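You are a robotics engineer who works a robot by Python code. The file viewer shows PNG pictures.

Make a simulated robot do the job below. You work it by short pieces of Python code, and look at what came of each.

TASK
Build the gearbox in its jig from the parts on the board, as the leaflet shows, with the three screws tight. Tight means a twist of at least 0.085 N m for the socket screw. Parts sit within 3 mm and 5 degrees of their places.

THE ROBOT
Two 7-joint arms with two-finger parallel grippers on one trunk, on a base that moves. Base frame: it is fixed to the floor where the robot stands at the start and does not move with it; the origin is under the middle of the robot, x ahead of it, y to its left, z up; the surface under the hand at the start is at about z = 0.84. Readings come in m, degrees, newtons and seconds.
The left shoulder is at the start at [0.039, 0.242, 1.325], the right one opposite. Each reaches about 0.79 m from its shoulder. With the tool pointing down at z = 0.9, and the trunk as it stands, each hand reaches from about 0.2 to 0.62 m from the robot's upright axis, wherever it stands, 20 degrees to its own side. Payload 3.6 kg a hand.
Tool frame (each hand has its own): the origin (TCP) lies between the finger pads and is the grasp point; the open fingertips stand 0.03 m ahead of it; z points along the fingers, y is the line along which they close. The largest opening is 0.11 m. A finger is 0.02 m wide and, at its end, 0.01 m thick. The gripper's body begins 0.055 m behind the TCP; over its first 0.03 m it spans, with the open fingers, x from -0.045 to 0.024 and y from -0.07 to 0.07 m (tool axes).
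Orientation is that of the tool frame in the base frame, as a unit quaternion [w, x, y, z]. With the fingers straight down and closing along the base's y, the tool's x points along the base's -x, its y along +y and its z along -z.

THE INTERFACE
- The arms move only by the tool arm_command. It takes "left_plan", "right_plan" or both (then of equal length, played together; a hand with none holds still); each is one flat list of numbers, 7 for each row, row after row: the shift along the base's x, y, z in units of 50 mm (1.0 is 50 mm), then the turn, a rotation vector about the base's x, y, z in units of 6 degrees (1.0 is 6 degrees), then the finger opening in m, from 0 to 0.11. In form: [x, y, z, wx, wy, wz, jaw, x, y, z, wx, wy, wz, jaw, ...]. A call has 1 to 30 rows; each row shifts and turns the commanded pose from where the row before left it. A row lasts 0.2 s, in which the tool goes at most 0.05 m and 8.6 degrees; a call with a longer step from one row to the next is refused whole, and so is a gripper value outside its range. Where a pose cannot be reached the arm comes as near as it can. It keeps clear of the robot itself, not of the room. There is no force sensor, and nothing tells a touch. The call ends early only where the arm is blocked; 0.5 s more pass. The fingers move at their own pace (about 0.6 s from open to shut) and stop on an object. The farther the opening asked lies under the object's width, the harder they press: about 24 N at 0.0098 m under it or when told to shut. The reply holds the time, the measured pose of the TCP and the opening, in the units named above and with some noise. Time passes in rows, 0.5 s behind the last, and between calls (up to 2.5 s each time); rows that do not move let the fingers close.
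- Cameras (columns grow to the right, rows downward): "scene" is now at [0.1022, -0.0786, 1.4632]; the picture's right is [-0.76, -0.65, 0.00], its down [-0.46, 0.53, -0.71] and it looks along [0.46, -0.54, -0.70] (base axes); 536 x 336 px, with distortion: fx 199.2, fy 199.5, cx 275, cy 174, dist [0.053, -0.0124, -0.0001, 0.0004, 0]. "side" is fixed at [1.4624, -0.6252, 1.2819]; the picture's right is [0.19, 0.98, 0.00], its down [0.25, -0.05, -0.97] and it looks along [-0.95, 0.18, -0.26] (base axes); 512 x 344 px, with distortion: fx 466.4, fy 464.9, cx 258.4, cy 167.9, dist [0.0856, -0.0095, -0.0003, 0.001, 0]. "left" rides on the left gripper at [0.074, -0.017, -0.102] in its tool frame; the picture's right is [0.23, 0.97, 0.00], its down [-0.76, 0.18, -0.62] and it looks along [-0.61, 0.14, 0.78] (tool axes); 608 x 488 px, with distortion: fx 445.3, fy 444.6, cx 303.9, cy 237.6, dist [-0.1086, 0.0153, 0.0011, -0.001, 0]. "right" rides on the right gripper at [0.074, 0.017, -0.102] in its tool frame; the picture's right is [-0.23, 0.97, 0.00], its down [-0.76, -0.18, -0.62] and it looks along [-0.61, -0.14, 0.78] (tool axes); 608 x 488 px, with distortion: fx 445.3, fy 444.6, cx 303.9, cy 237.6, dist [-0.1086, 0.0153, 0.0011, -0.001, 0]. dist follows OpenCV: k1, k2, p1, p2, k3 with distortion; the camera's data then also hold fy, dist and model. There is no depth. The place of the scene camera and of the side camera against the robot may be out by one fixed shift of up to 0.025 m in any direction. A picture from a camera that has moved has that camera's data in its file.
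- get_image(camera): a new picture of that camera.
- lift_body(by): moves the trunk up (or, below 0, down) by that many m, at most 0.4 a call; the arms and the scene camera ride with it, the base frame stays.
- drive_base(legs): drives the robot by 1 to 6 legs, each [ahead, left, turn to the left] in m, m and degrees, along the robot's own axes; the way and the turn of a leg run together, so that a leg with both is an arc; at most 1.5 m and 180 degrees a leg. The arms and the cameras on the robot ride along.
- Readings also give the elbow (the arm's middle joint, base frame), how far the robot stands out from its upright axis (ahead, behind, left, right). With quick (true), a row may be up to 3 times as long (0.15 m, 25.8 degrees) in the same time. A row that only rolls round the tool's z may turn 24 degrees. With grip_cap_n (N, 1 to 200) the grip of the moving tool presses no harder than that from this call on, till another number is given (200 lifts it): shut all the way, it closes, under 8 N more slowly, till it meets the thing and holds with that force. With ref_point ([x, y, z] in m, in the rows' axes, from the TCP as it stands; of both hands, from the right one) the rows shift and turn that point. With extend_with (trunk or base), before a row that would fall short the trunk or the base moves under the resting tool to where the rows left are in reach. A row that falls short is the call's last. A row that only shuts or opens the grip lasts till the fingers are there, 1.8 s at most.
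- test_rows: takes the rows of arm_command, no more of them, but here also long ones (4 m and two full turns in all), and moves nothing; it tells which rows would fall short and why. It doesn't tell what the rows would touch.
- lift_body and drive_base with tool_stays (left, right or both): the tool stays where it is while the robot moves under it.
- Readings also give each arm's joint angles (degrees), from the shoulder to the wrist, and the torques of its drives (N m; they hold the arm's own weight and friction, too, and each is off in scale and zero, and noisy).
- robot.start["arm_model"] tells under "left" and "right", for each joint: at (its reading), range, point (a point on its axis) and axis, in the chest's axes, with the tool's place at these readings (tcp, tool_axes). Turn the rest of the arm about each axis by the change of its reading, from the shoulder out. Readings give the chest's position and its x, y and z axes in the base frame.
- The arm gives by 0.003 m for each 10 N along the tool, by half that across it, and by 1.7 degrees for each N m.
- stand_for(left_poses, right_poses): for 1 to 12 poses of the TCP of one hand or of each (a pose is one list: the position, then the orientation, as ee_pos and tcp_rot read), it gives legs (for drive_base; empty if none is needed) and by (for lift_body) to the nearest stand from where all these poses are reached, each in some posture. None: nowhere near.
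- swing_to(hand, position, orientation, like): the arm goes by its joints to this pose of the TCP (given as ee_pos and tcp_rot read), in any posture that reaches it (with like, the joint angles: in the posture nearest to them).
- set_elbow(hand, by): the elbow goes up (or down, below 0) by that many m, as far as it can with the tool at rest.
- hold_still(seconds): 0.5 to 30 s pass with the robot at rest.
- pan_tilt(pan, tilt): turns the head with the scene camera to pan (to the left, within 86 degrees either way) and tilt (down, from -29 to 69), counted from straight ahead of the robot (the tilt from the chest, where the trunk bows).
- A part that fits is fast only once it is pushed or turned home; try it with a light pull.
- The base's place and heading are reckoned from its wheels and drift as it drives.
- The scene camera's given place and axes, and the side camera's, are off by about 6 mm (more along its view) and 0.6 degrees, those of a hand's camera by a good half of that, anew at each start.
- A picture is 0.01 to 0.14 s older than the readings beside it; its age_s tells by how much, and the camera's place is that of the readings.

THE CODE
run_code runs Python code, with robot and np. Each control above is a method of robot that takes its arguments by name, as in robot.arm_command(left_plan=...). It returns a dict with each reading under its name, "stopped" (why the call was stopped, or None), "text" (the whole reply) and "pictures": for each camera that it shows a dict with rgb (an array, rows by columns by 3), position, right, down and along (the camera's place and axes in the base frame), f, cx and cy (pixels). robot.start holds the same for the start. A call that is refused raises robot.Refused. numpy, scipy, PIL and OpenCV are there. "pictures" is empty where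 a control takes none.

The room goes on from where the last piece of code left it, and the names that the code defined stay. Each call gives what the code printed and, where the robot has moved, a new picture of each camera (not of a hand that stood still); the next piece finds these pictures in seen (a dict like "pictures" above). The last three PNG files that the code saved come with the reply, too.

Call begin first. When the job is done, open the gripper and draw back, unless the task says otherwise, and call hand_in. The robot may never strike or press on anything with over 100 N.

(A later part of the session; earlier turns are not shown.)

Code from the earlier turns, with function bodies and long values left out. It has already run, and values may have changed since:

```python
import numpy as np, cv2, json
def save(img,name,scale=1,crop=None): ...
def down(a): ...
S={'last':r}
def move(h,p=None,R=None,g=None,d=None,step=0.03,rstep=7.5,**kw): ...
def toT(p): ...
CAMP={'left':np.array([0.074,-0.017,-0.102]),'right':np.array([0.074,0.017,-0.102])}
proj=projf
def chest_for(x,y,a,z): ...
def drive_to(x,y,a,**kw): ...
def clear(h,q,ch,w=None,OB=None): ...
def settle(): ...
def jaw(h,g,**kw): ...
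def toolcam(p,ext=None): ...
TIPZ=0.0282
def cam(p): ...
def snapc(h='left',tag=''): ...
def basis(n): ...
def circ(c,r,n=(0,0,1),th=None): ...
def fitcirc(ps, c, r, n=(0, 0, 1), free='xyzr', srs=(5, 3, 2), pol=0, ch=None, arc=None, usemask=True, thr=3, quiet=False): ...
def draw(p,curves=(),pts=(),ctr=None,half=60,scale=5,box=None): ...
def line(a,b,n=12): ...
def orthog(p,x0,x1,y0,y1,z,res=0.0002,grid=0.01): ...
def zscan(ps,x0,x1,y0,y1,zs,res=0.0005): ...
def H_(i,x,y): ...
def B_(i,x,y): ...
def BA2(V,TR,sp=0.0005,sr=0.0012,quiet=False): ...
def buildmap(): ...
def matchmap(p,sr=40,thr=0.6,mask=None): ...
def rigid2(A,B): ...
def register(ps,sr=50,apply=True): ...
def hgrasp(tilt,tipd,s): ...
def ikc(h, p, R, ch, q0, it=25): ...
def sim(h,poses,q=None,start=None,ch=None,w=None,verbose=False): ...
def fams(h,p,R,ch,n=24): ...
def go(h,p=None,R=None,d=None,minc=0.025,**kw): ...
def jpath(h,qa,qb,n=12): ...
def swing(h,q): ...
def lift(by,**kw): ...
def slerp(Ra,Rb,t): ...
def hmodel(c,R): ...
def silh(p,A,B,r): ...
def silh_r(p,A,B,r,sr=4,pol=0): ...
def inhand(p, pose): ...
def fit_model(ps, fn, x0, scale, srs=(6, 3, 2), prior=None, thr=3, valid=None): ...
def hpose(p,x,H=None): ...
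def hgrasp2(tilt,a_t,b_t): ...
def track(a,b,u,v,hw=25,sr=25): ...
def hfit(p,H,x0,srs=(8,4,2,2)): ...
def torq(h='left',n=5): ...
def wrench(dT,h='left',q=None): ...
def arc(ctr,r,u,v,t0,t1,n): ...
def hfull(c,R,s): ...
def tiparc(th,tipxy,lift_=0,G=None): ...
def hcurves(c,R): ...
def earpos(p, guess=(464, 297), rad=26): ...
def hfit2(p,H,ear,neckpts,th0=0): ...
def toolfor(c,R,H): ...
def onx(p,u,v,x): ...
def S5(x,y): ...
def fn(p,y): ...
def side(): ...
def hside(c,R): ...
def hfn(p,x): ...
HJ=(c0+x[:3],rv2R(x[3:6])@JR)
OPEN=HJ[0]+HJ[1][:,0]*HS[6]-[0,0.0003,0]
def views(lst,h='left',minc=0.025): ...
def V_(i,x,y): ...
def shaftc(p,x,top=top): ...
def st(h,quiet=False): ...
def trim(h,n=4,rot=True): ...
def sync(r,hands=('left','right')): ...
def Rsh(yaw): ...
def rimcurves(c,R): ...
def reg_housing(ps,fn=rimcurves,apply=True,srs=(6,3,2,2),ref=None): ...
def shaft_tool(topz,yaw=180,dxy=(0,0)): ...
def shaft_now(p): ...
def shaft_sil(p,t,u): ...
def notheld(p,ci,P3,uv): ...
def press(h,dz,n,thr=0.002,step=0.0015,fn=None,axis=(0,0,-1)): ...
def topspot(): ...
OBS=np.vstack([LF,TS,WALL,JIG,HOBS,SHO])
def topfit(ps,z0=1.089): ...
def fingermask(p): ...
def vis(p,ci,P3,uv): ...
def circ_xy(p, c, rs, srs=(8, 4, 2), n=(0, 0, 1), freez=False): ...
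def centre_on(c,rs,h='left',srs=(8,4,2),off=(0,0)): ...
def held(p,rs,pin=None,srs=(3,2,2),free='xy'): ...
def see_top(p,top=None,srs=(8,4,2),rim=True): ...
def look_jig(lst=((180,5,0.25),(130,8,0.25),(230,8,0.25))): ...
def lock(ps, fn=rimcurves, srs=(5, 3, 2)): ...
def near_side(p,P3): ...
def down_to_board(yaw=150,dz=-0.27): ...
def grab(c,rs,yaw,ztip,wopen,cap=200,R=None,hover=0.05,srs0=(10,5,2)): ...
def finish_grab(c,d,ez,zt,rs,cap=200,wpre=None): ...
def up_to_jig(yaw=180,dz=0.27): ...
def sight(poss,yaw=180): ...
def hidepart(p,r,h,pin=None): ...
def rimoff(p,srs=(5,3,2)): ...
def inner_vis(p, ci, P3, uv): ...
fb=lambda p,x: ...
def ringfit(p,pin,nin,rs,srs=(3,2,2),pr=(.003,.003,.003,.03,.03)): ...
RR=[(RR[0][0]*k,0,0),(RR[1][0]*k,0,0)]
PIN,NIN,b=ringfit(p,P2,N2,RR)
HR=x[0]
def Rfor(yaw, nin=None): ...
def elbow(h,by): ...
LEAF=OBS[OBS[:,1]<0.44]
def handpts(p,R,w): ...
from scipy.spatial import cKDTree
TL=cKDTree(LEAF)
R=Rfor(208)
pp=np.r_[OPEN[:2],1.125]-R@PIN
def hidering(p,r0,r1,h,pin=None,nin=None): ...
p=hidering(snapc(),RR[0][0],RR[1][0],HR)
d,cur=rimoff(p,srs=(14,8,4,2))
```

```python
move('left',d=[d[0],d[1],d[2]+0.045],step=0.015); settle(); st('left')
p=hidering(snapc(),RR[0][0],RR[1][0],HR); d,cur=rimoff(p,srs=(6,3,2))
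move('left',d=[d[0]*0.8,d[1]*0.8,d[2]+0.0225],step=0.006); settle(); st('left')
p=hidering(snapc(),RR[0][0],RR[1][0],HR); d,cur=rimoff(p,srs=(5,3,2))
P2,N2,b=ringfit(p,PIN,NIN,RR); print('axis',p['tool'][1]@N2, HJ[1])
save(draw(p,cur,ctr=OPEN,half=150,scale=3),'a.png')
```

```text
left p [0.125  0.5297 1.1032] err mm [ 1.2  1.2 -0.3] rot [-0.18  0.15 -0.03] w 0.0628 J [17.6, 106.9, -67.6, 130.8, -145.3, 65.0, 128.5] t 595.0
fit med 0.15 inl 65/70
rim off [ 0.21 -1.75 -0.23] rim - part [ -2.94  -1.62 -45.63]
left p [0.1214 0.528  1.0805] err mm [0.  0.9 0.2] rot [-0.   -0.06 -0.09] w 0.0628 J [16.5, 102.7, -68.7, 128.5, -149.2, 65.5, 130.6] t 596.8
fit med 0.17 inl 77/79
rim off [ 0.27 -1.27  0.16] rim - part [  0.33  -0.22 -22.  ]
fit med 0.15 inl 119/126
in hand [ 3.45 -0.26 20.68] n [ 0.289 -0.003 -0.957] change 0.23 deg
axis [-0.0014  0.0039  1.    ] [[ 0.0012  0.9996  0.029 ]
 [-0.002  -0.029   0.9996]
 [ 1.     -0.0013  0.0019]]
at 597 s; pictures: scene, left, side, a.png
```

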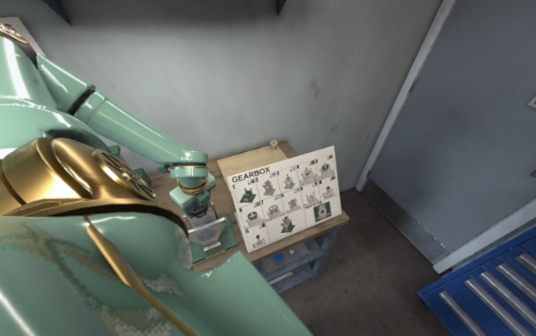

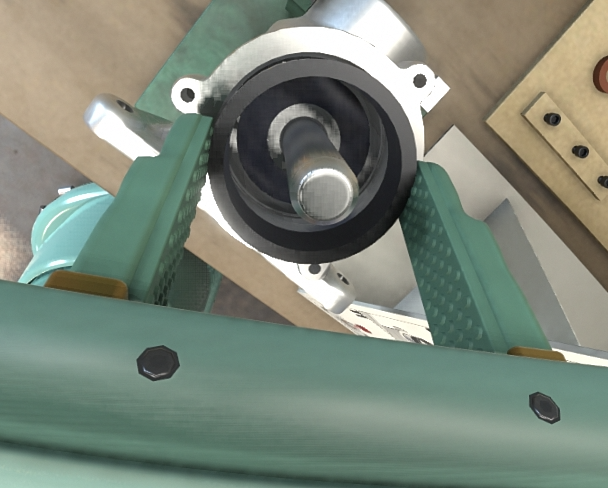

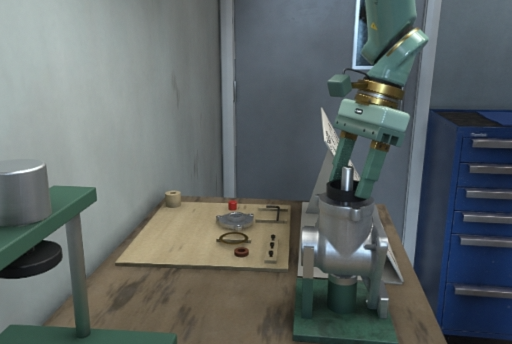

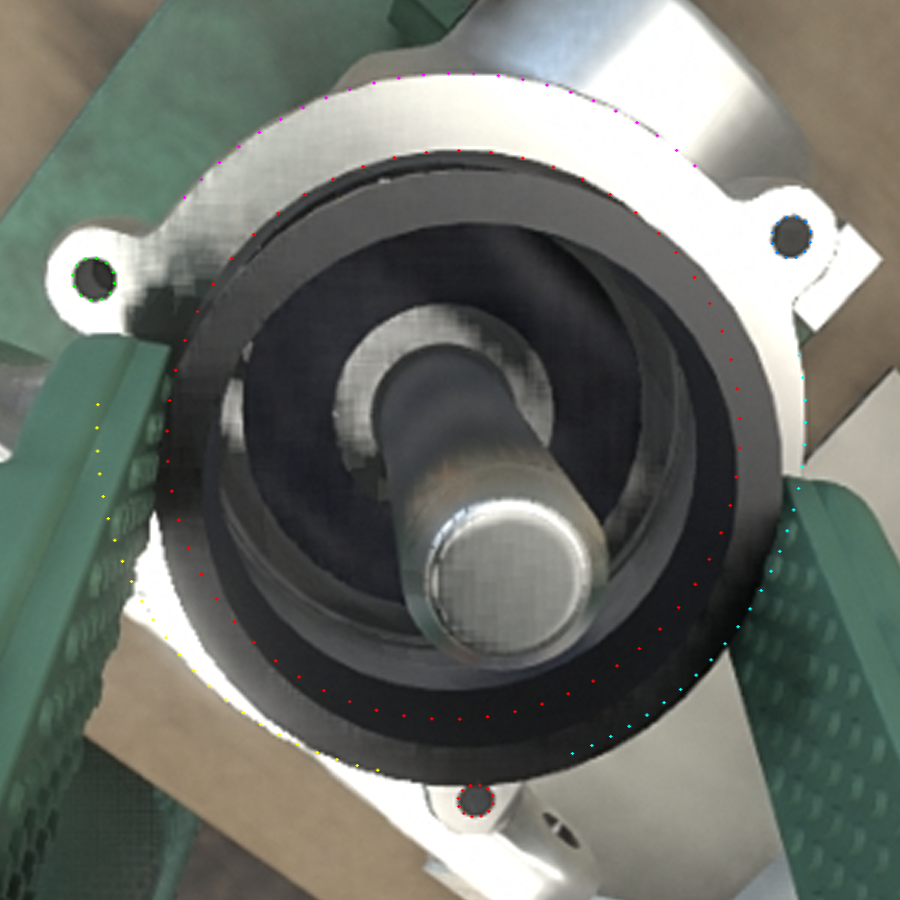

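```python
hit=press('left',0.0032,3,thr=0.0025)
p=hidering(snapc(),RR[0][0],RR[1][0],HR); d,cur=rimoff(p,srs=(5,3,2))
P2,N2,b=ringfit(p,PIN,NIN,RR)
save(draw(p,cur,ctr=OPEN,half=150,scale=3),'a.png')
```

```text
[ 122.5  527.1 1077.2] err [ 1.1 -0.   0.1] 
[ 120.7  528.4 1074.2] err [-0.7  1.2  0.3] 
[ 121.7  527.7 1071.8] err [0.3 0.5 1.1] 
fit med 0.19 inl 87/94
rim off [-0.44 -2.23  0.66] rim - part [ -0.1   -0.05 -12.46]
fit med 0.14 inl 123/127
in hand [ 3.46 -0.28 20.65] n [ 0.288 -0.004 -0.958] change 0.32 deg
at 601 s; pictures: scene, left, side, a.png
```

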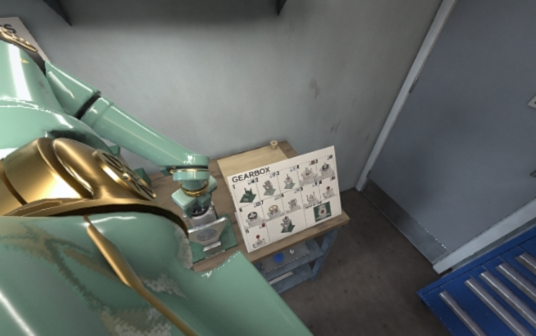

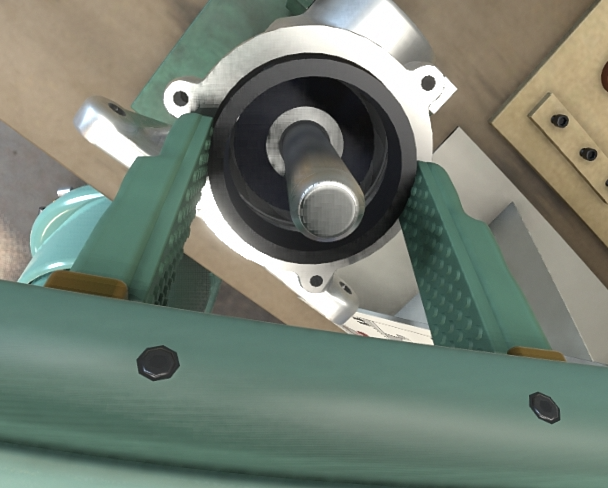

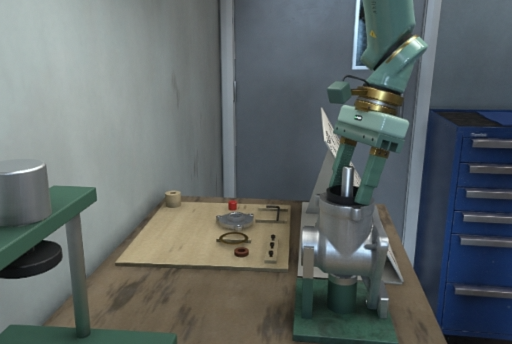

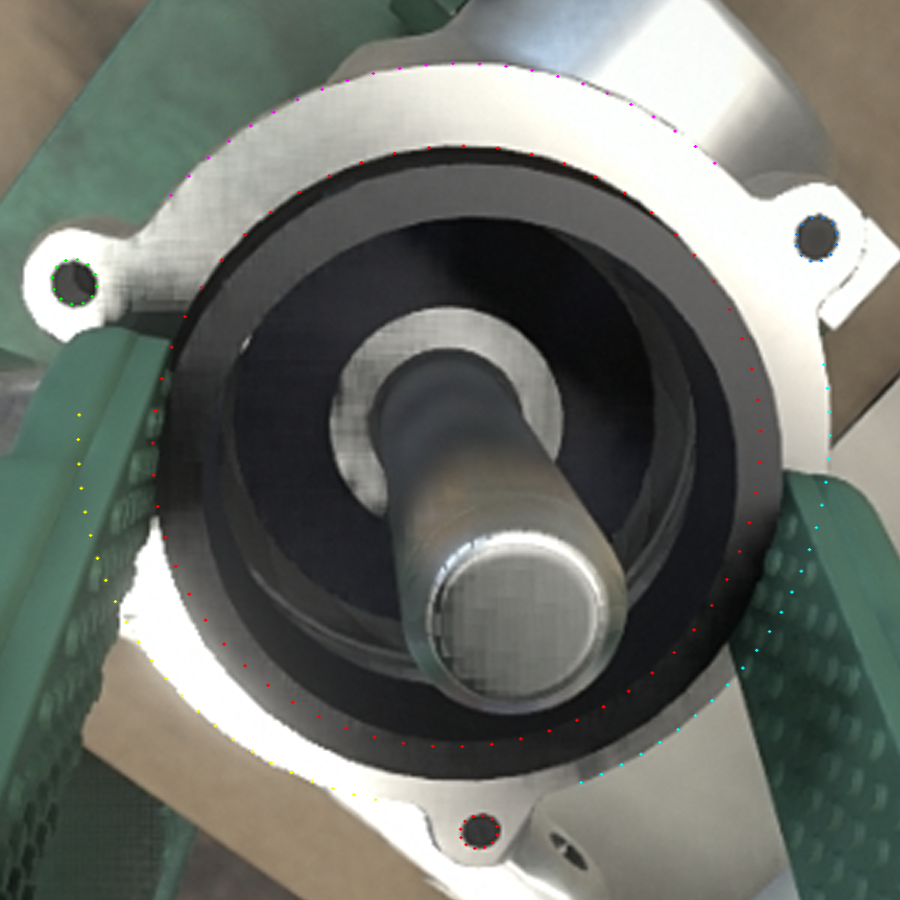

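```python
jaw('left',0.072); settle(); move('left',d=[0,0,0.012],g=0.085,step=0.006); settle(); st('left')
p=snapc(); q=lock([p])[0]
fb=lambda p,x:[(circ(np.r_[OPEN[:2]+x[:2],x[2]],r_),0) for r_ in (RR[1][0],)]
x=fit_model([q],fb,[0,0,1.0326],[.001]*3,srs=(5,3,2),prior=[.0003,.0003,.01],valid=inner_vis); print(x*1000)
save(draw(q,[a for a,_ in fb(q,x)],ctr=OPEN,half=130,scale=3.5),'a.png')
```

```text
left p [0.1225 0.5266 1.0822] err mm [ 1.1 -0.5 -0.5] rot [0.01 0.05 0.15] w 0.0846 J [16.6, 102.6, -68.2, 128.5, -148.7, 66.3, 129.9] t 603.1
fit med 0.23 inl 141/158
 lock [ 0.63 -1.42  0.03]
fit med 0.08 inl 60/61
[   0.0494    0.4305 1033.6446]
at 603 s; pictures: scene, left, side, a.png
```

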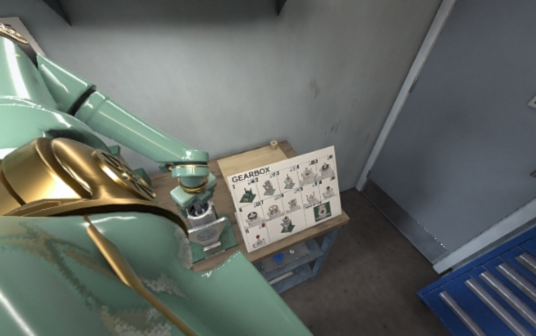

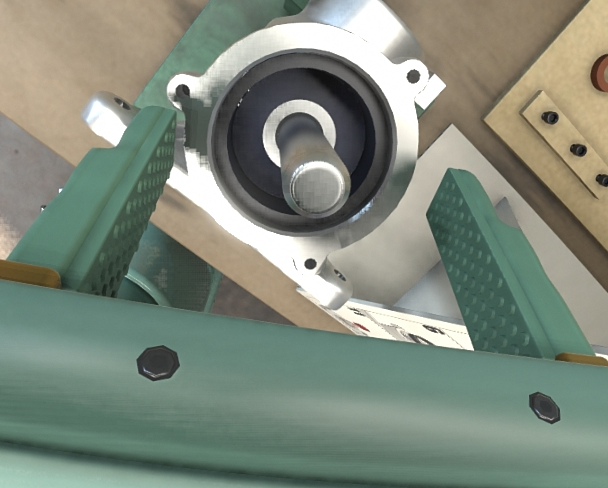

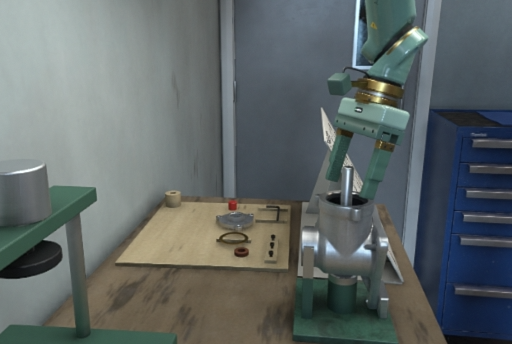

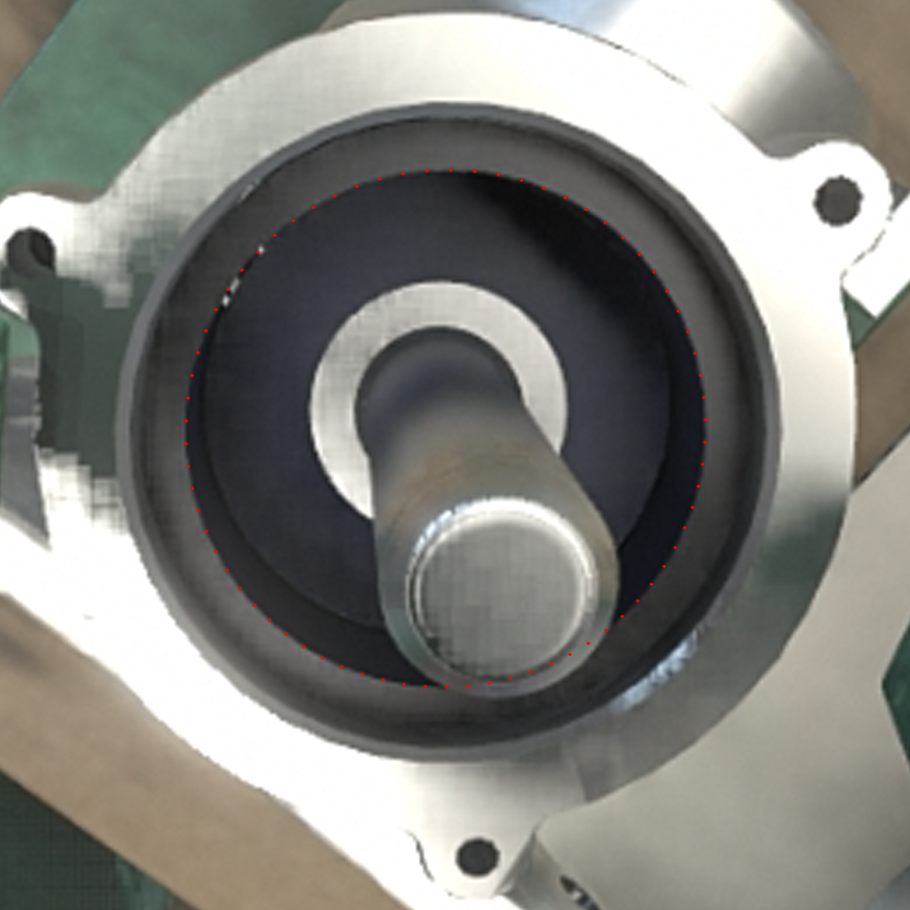

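```python
move('left',d=[0,0,0.085],step=0.02); jaw('left',0.11)
go('left',[0.2,0.55,1.2],down(180)); st('left')
SH=np.array([0.340,0.294,0.8585])
q_=np.array([-16.1,122.0,-21.5,75.1,-59.9,67.9,8.0])
for by,cz in ((0.52,1.177),(0.52,1.22),(0.52,1.26),(0.48,1.22),(0.48,1.26),(0.44,1.26),(0.44,1.30),(0.38,1.30),(0.3,1.35),(0.3,1.32)):
    ch=chest_for(-0.322,by,-70,cz)
    for yaw in (180,):
        pp=np.r_[SH[:2],0.856+TIPZ]
        q,ok=ikc('left',pp,down(yaw),ch,q_,200)
        print(by,cz,yaw,ok,np.round(q),round(clear('left',q,ch,0.08),3))
```

```text
left p [0.1997 0.5501 1.1979] err mm [-0.3  0.1 -2.1] rot [-0.3  -0.2   0.04] w 0.1098 J [27.1, 123.3, -68.4, 113.6, -85.4, 54.2, 45.4] t 606.6
0.52 1.177 180 True [-40. 120.   5.  85. -74.  56.  53.] 0.073
0.52 1.22 180 True [-55. 125.   8.  78. -62.  48.  49.] 0.086
0.52 1.26 180 False [-64. 132.   6.  71. -44.  42.  42.] 0.092
0.48 1.22 180 True [-48. 118.   3.  84. -70.  48.  52.] 0.088
0.48 1.26 180 True [-62. 125.   5.  78. -55.  40.  47.] 0.09
0.44 1.26 180 True [-55. 117.   2.  83. -66.  40.  50.] 0.093
0.44 1.3 180 False [-64. 125.   2.  76. -42.  32.  39.] 0.106
0.38 1.3 180 True [-62. 112.   1.  82. -62.  33.  46.] 0.096
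0.3 1.35 180 True [ -13.   82.  -31.   77. -101.   50.   44.] 0.077
0.3 1.32 180 True [-16.  90. -33.  83. -92.  44.  46.] 0.086
at 607 s; pictures: scene, left, side
```

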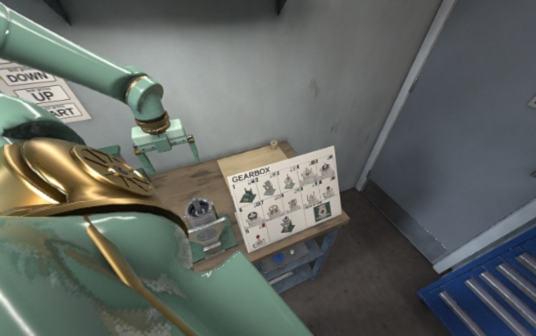

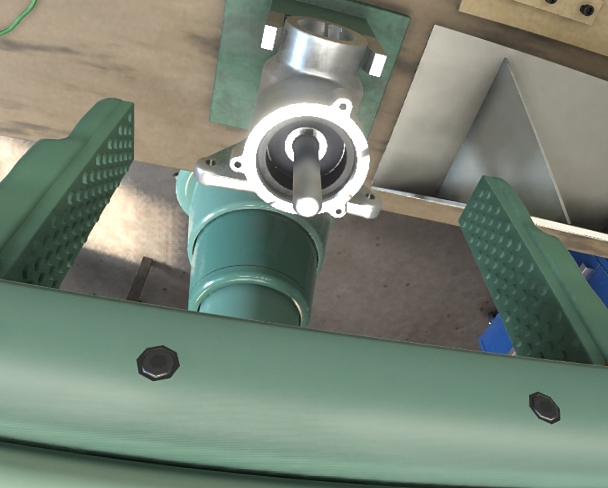

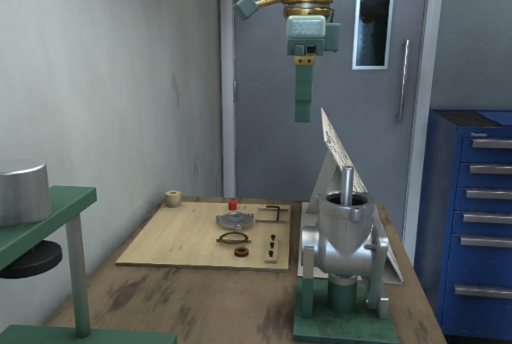

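```python
down_to_board(165)
ps=sight([[0.37,0.42,0.985],[0.39,0.33,0.97]],180)
SV=views([(SH,180,0,0.19,(300,140)),(SH,150,-8,0.18,(300,140)),(SH,215,8,0.18,(300,140))])
c1,r1,_=fitcirc(SV,SH,0.0316,free='xyzr',srs=(8,4,2))
c2,r2,n2=fitcirc(SV,c1,0.0238,free='xyzrab',srs=(4,2))
save(np.hstack([draw(q,[circ(c1,r1),circ(c2,r2,n2)],ctr=SH,half=130,scale=2.2) for q in SV]),'a.png')
```

```text
base (array([-0.3261,  0.5134]), np.float64(-70.33)) None [0.384, 0.3, 0.726, 0.611] []
chest [-0.3059  0.4624  1.1728] None []
left p [0.3525 0.5    0.9802] err mm [0. 0. 0.] rot [0. 0. 0.] w 0.1098 J [22.8, 128.1, -58.9, 101.3, -66.5, 58.5, 11.2] t 614.2
[0.1655 0.6367 1.3383]
left p [0.369  0.4205 0.9862] err mm [-1.   0.5  1.2] rot [ 0.05  0.25 -0.12] w 0.1098 J [7.2, 124.0, -38.6, 93.6, -67.5, 64.3, 31.2] t 615.8
left p [0.3908 0.3297 0.9683] err mm [ 0.8 -0.3 -1.7] rot [ 0.05  0.25 -0.19] w 0.1098 J [-21.1, 121.1, -9.5, 78.0, -67.9, 69.7, 33.0] t 617.5
reg 71 / 93 shift [ 1.3 -0.2] yaw 0.66 rms 1.02
frame -102.70643196560607 [ 0.3842 -0.1221  0.    ] base (array([-0.3262,  0.5212]), np.float64(-70.99))
reg 70 / 90 shift [-0.2  0.1] yaw -0.02 rms 0.95
frame -102.72567573990287 [ 0.3845 -0.1218  0.    ] base (array([-0.326 ,  0.5209]), np.float64(-70.97))
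left p [0.3465 0.2934 0.9251] err mm [-1.3 -1.2 -2. ] rot [ 0.29  0.36 -0.19] w 0.1098 J [-30.7, 123.2, -2.8, 84.0, -67.4, 60.3, 45.8] t 619.0
left p [0.3487 0.2858 0.9151] err mm [-1.3 -2.1 -2. ] rot [ 0.16 -0.01 -0.12] w 0.1098 J [-42.1, 123.2, 7.0, 72.9, -64.9, 72.7, 5.4] t 621.0
left p [0.3371 0.2905 0.9156] err mm [ 0.9 -0.5 -2.4] rot [ 0.01 -0.01 -0.13] w 0.1098 J [-32.4, 133.3, -8.8, 90.0, -65.4, 50.8, 91.9] t 623.6
c [340.67 293.96 859.03] r 31.72 n  med 0.49 inl 125/182
c [340.54 293.94 859.05] r 23.89 n [ 0.0013 -0.0007  1.    ] med 0.36 inl 116/177
at 624 s; pictures: scene, right, left, side, a.png
```

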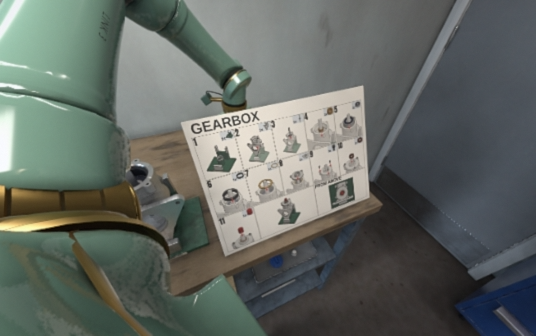

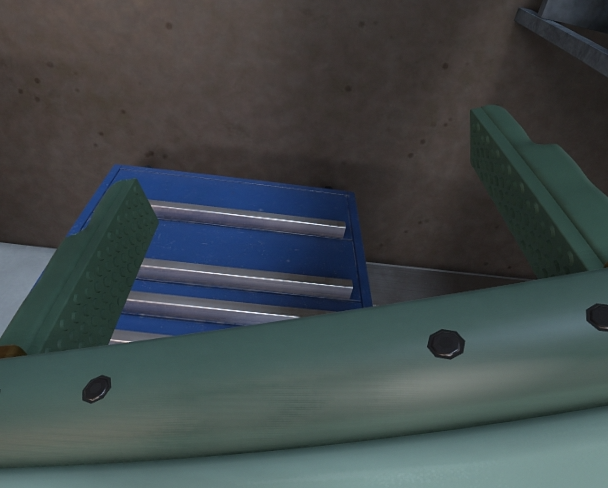

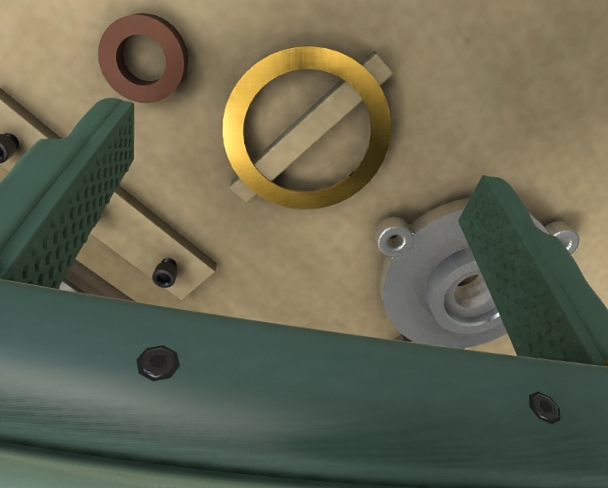

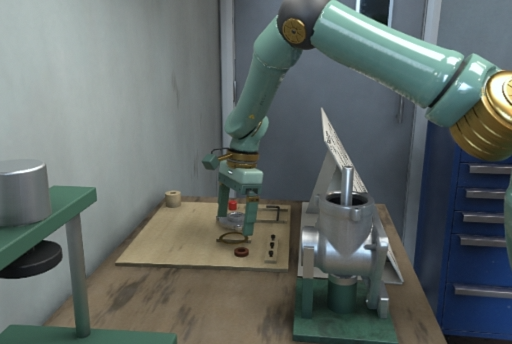

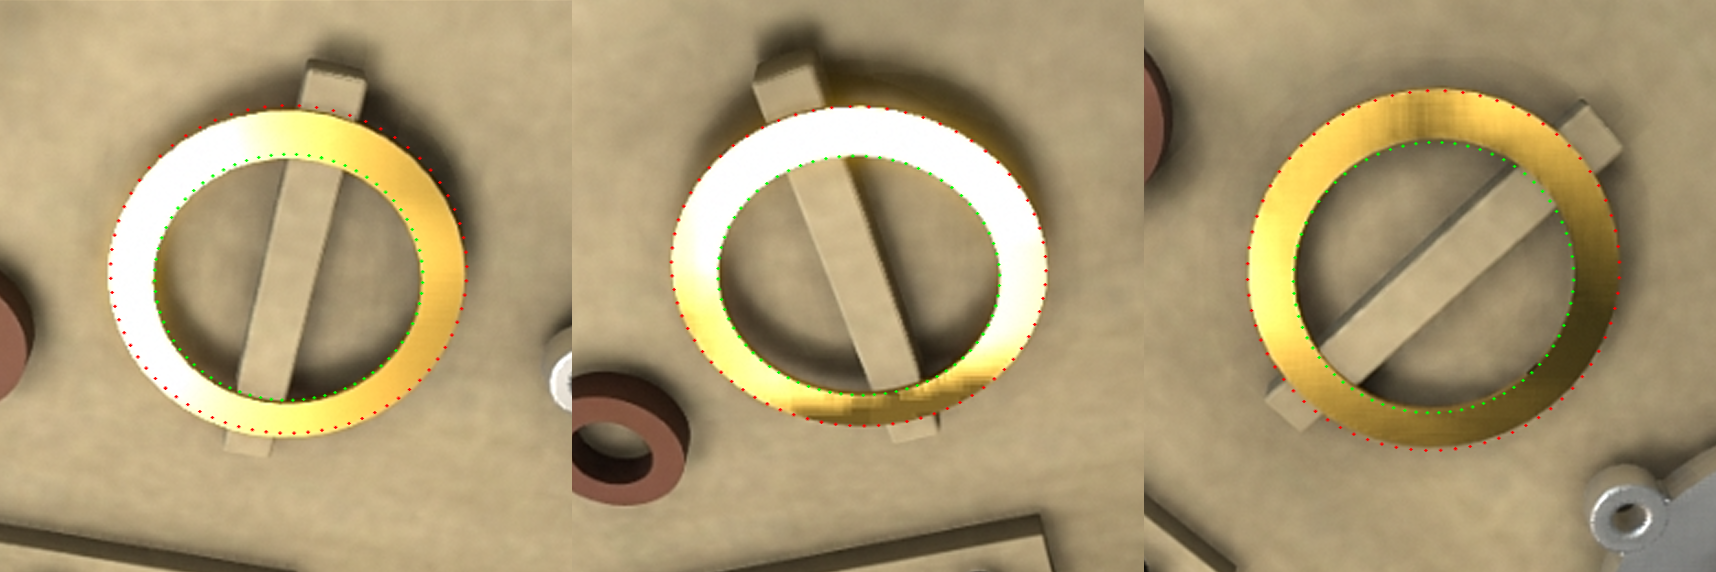

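```python
SH=(c1+c2)/2
a=orthog(ps[1],0.28,0.40,0.15,0.385,0.858,res=0.00025); b=orthog(SV[2],0.28,0.40,0.15,0.385,0.858,res=0.00025)
save(np.vstack([a,b]),'a.png')
```

```text
at 624 s; pictures: a.png
```

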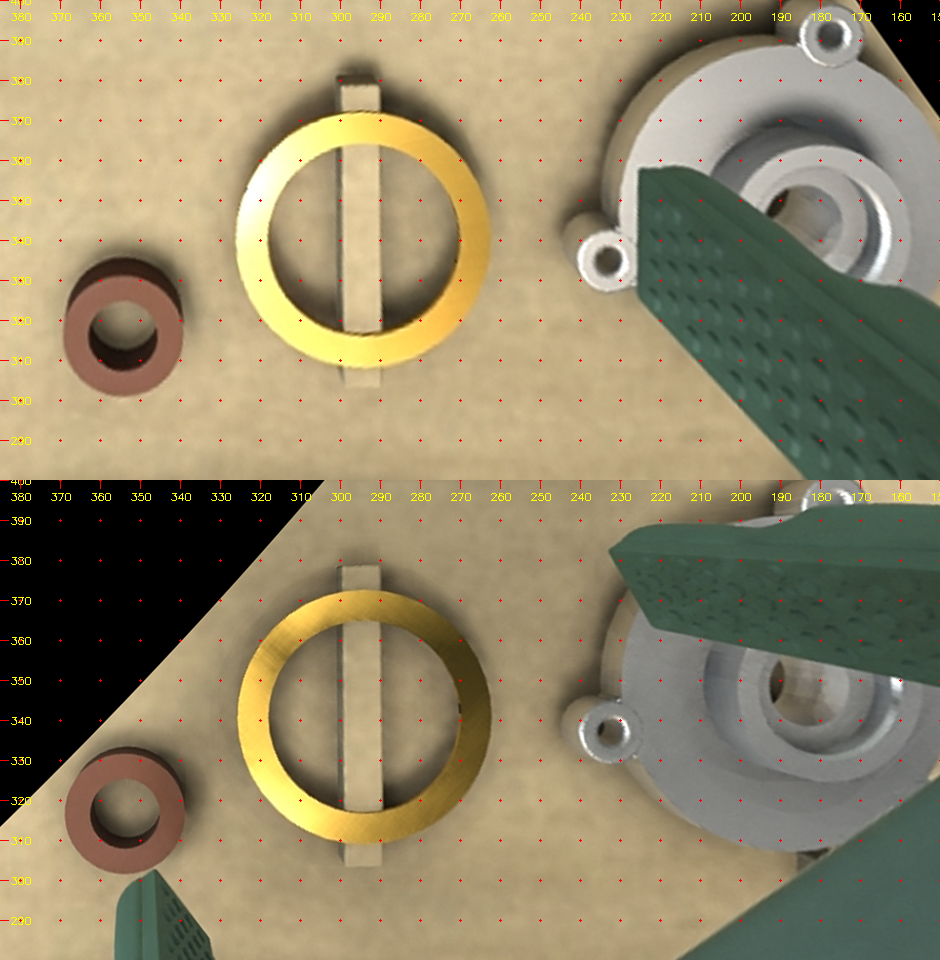

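```python
RS=[(0.03165,0,0),(0.02385,0,0)]
p,c,d,ez,zt=grab(SH,RS,180,SH[2]-0.003,0.070,hover=0.04,srs0=(6,3,2))
cz=circ_xy(p,c,RS,srs=(3,2),freez=True); print('free z',cz*1000,'rel',(cz-p['tool'][0])*1000)
move('left',d=d*0.8+[0,0,-0.011],step=0.005); settle(); st('left'); p=snapc()
cz=circ_xy(p,c,RS,srs=(4,2,2),freez=True); print('free z',cz*1000,'rel',(cz-p['tool'][0])*1000)
save(draw(p,[circ(cz,RS[0][0]),circ(cz,RS[1][0])],ctr=c,half=170,scale=2.5),'a.png')
```

```text
left p [0.3398 0.293  0.923 ] err mm [-0.8 -0.9 -1.2] rot [-0.11  0.23 -0.35] w 0.0697 J [-29.0, 123.8, -4.2, 86.1, -67.1, 59.1, 47.2] t 625.1
fit med 0.21 inl 147/147
part [339.7 294.6 859. ] offset [-0.4   0.83] tcp z 922.8
fit med 0.34 inl 142/147
part [340.6 294.9 859. ] offset [ 0.61 -0.02] tcp z 900.7
left p [0.3404 0.2951 0.9007] err mm [ 0.2  0.3 -1.5] rot [-0.11  0.23 -0.19] w 0.0697 J [-33.2, 123.0, -2.4, 85.5, -66.9, 56.0, 48.6] t 627.0
fit med 0.13 inl 145/147
free z [340.8327 294.9599 859.6666] rel [  0.8714   0.0531 -41.0215]
left p [0.34   0.2935 0.8898] err mm [-0.7 -1.3 -1.4] rot [-0.11  0.23 -0.19] w 0.0697 J [-35.5, 122.7, -1.4, 85.0, -66.8, 54.6, 49.1] t 628.5
fit med 0.15 inl 144/147
free z [340.6294 293.8335 859.5546] rel [  0.9025  -0.1341 -30.3902]
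at 629 s; pictures: scene, left, side, a.png
```

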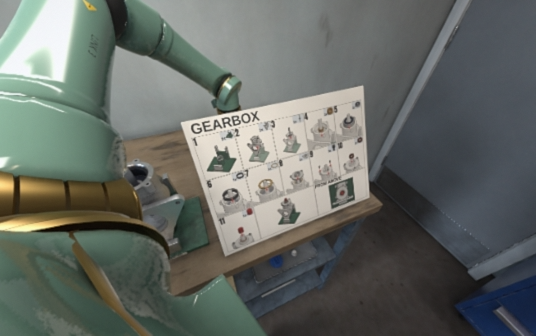

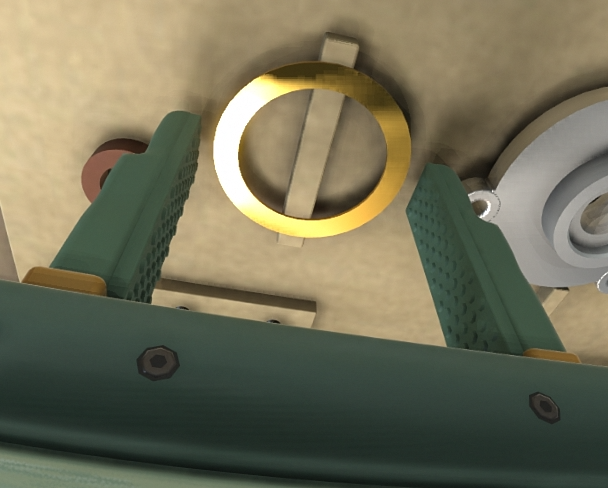

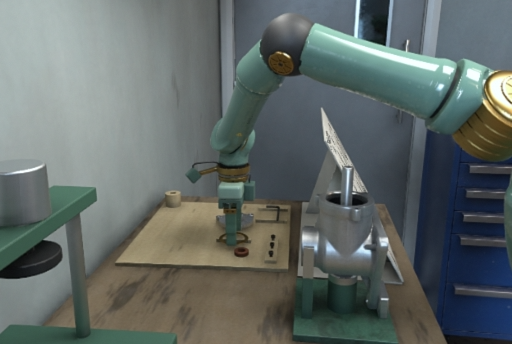

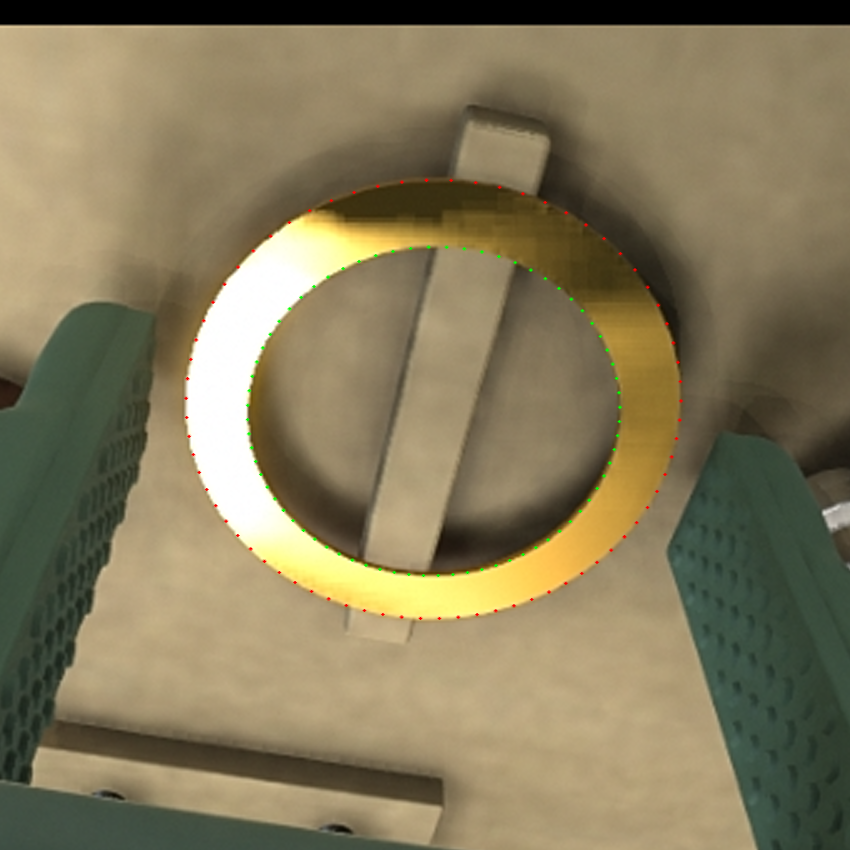

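```python
move('left',d=[0.0003,0,-0.0057],step=0.003); settle(); st('left'); p=snapc()
cz=circ_xy(p,c,RS,srs=(4,2,2),freez=True); print('rel',(cz-p['tool'][0])*1000)
jaw('left',0.0,grip_cap_n=12); settle(); st('left'); p=snapc()
PIN=p['tool'][1].T@(cz-p['tool'][0]); NIN=p['tool'][1].T@np.array([0,0,1.])
P1,N1,a=ringfit(p,PIN,NIN,RS,srs=(5,3,2),pr=(.003,.003,.003,.1,.1))
move('left',d=[0,0,0.006],step=0.003); settle(); st('left'); p=snapc()
P2,N2,b=ringfit(p,P1,N1,RS,srs=(5,3,2),pr=(.003,.003,.003,.1,.1))
save(np.hstack([a,b]),'a.png')
```

```text
left p [0.3401 0.2939 0.8835] err mm [-0.9 -0.9 -2. ] rot [-0.11  0.23 -0.19] w 0.0697 J [-36.7, 122.5, -0.8, 84.5, -66.6, 54.1, 49.1] t 629.9
fit med 0.16 inl 142/147
rel [  0.1207  -0.3747 -25.1841]
left p [0.3405 0.2941 0.8836] err mm [-0.5 -0.7 -1.9] rot [ 0.05  0.25 -0.19] w 0.062 J [-36.8, 122.5, -0.8, 84.4, -66.5, 54.2, 48.9] t 630.9
fit med 0.13 inl 130/132
in hand [ 0.86 -0.13 24.68] n [-0.002  0.009 -1.   ] change 0.54 deg
left p [0.3402 0.2955 0.8908] err mm [-0.8  0.7 -0.7] rot [ 0.05  0.25 -0.19] w 0.062 J [-35.4, 122.6, -1.5, 84.9, -66.7, 54.8, 48.9] t 632.3
fit med 0.17 inl 128/132
in hand [ 0.88 -0.16 24.62] n [-0.003  0.008 -1.   ] change 0.10 deg
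at 632 s; pictures: scene, left, side, a.png
```

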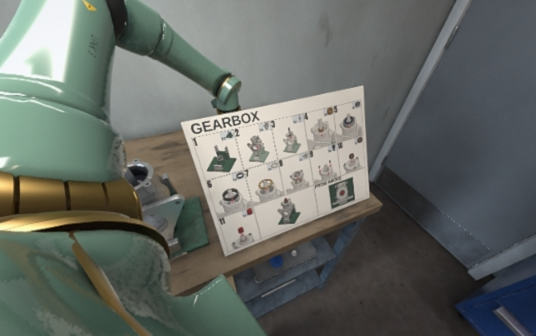

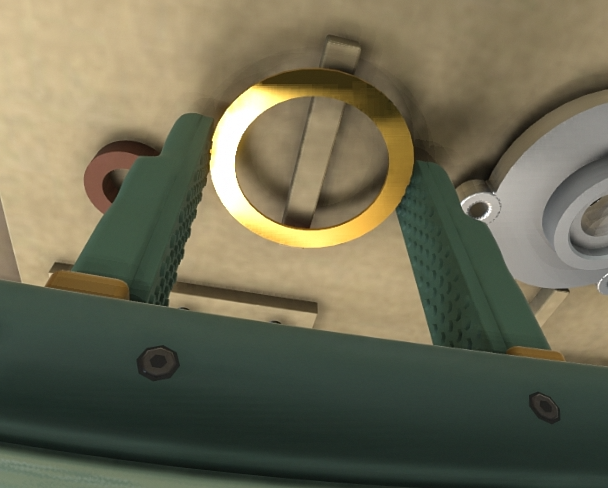

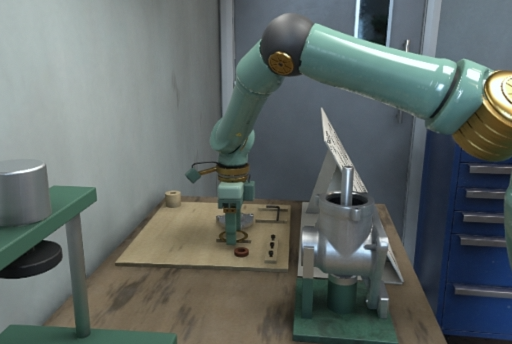

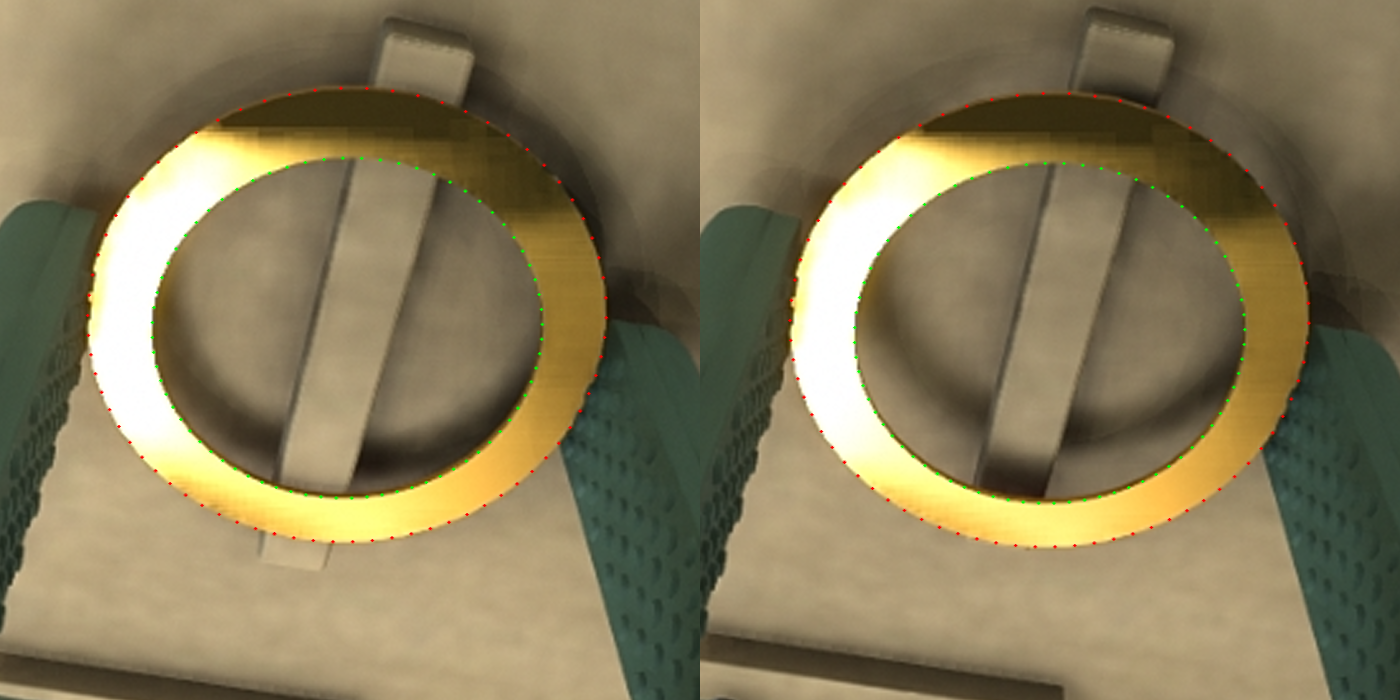

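```python
PIN,NIN=P2,N2
move('left',d=[0,0,0.06],step=0.015)
go('left',[0.37,0.38,0.975],down(180),step=0.02); go('left',[0.36,0.45,0.985],down(180),step=0.02)
lift(0.27); drive_to(-0.405,0.52,-70); st('left')
go('left',[0.22,0.53,1.20],down(180),step=0.02); settle(); st('left'); p=snapc(); P2,N2,b=ringfit(p,PIN,NIN,RS,srs=(5,3,2),pr=(.003,.003,.003,.1,.1))
R=down(180); pp=np.r_[OPEN[:2],1.12]-R@PIN
print(sim('left',[(pp,R),(pp-[0,0,0.078],R)],verbose=True))
go('left',pp+[0.02,0,0.02],R,step=0.02); settle(); st('left')
p=hidering(snapc(),RS[0][0],RS[1][0],0.001); d,cur=rimoff(p,srs=(14,8,4,2))
save(draw(p,cur,ctr=OPEN,half=150,scale=3),'a.png')
```

```text
chest [-0.326   0.5168  1.4398] None []
base (array([-0.4089,  0.5217]), np.float64(-69.77)) None [0.384, 0.314, 0.722, 0.609] []
left p [0.2794 0.4613 1.2542] err mm [0. 0. 0.] rot [0. 0. 0.] w 0.062 J [-6.9, 122.6, -32.6, 89.8, -67.8, 65.5, 32.1] t 642.1
left p [0.22   0.5281 1.2012] err mm [-0.  -1.9  1.2] rot [ 0.18 -0.14  0.39] w 0.062 J [4.8, 125.6, -54.4, 108.7, -68.7, 45.8, 41.3] t 644.4
fit med 0.13 inl 117/123
in hand [ 0.89 -0.14 24.72] n [ 0.001  0.005 -1.   ] change 0.29 deg
   [ -7. 127. -54. 127. -89.  24.  78.] [0.09 0.64 1.6 ] True 0.018
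   [ -17.  112.  -48.  119. -112.   26.   96.] [0.12 0.64 1.53] True -0.005
(True, -0.005, array([ -17.,  112.,  -48.,  119., -112.,   26.,   96.]), 17)
left p [0.1492 0.5304 1.1644] err mm [ 0.7 -4.2 -0.2] rot [-0.21  0.47  0.22] w 0.062 J [-2.1, 127.9, -55.6, 123.4, -77.5, 29.2, 63.2] t 646.2
fit med 0.22 inl 134/137
rim off [ 0.83  0.06 -0.44] rim - part [ -19.39    3.41 -100.74]
at 646 s; pictures: scene, right, left, side, a.png
```

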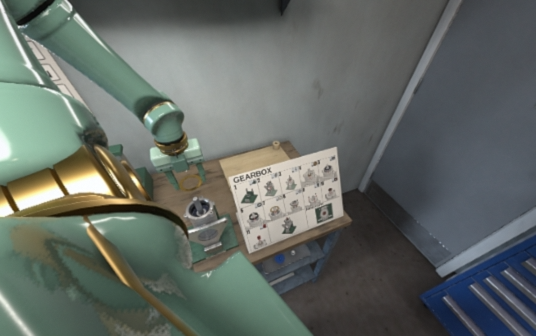

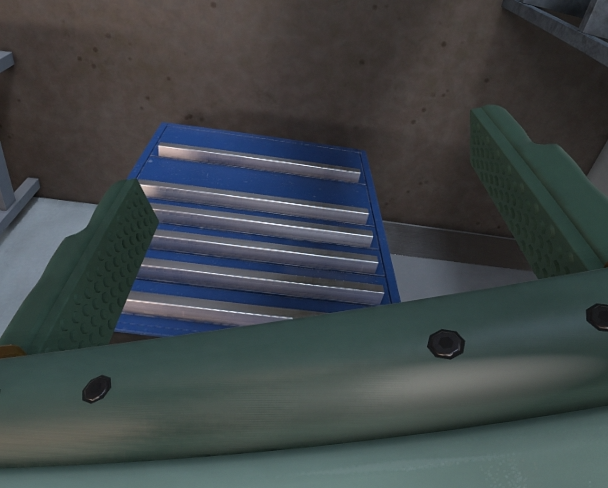

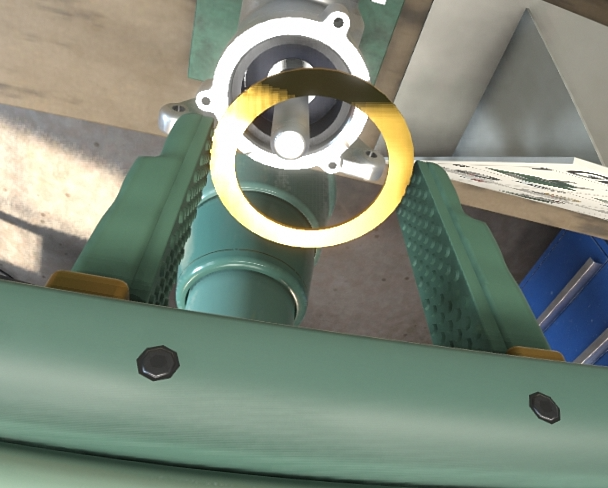

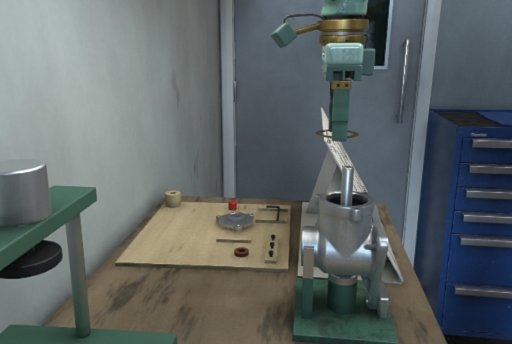

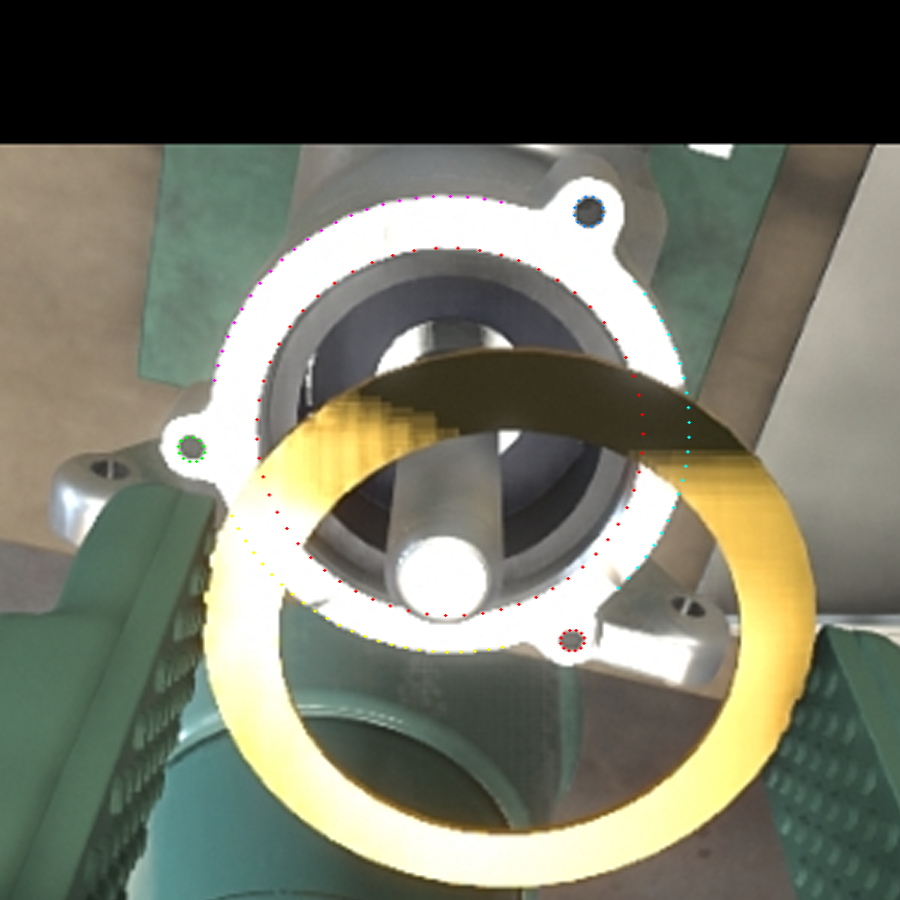

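```python
PIN,NIN=P2,N2
move('left',d=[d[0],d[1],-0.03],step=0.015)
def approach(gap,hide,k=0.8,step=0.008,srs=(6,3,2)):
    global d,cur,p
    move('left',d=[d[0]*k,d[1]*k,d[2]+gap],step=step); settle(); st('left')
    p=hide(snapc()); d,cur=rimoff(p,srs=srs)
hs=lambda p:hidering(p,RS[0][0],RS[1][0],0.001)
settle(); p=hs(snapc()); d,cur=rimoff(p,srs=(6,3,2))
approach(0.03,hs); approach(0.012,hs); approach(0.007,hs,step=0.003)
save(draw(p,cur,ctr=OPEN,half=150,scale=3),'a.png')
```

```text
fit med 0.25 inl 105/108
rim off [ 1.02  1.03 -0.78] rim - part [ -0.59   0.77 -71.3 ]
left p [0.1283 0.5363 1.0928] err mm [-0.4 -2.3 -0.5] rot [-0.32 -0.04  0.22] w 0.062 J [-16.6, 118.8, -50.2, 122.4, -106.2, 20.7, 95.3] t 649.7
fit med 0.29 inl 82/90
rim off [ 1.01  0.98 -0.42] rim - part [  1.05  -1.28 -29.29]
left p [0.1286 0.5351 1.0751] err mm [-1.  -2.4 -0.9] rot [-0.32 -0.04  0.22] w 0.062 J [-17.4, 114.6, -48.8, 120.3, -111.3, 23.1, 97.4] t 651.3
fit med 0.34 inl 70/80
rim off [ 0.94  1.33 -0.1 ] rim - part [  0.95  -0.19 -10.81]
left p [0.1294 0.5354 1.0719] err mm [-0.9 -2.  -0.3] rot [-0.32 -0.04  0.22] w 0.062 J [-17.7, 113.9, -48.5, 119.6, -111.3, 23.3, 97.0] t 652.4
fit med 0.24 inl 77/85
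rim off [ 0.4   0.5  -0.54] rim - part [-0.64 -0.21 -7.68]
at 652 s; pictures: scene, left, side, a.png
```

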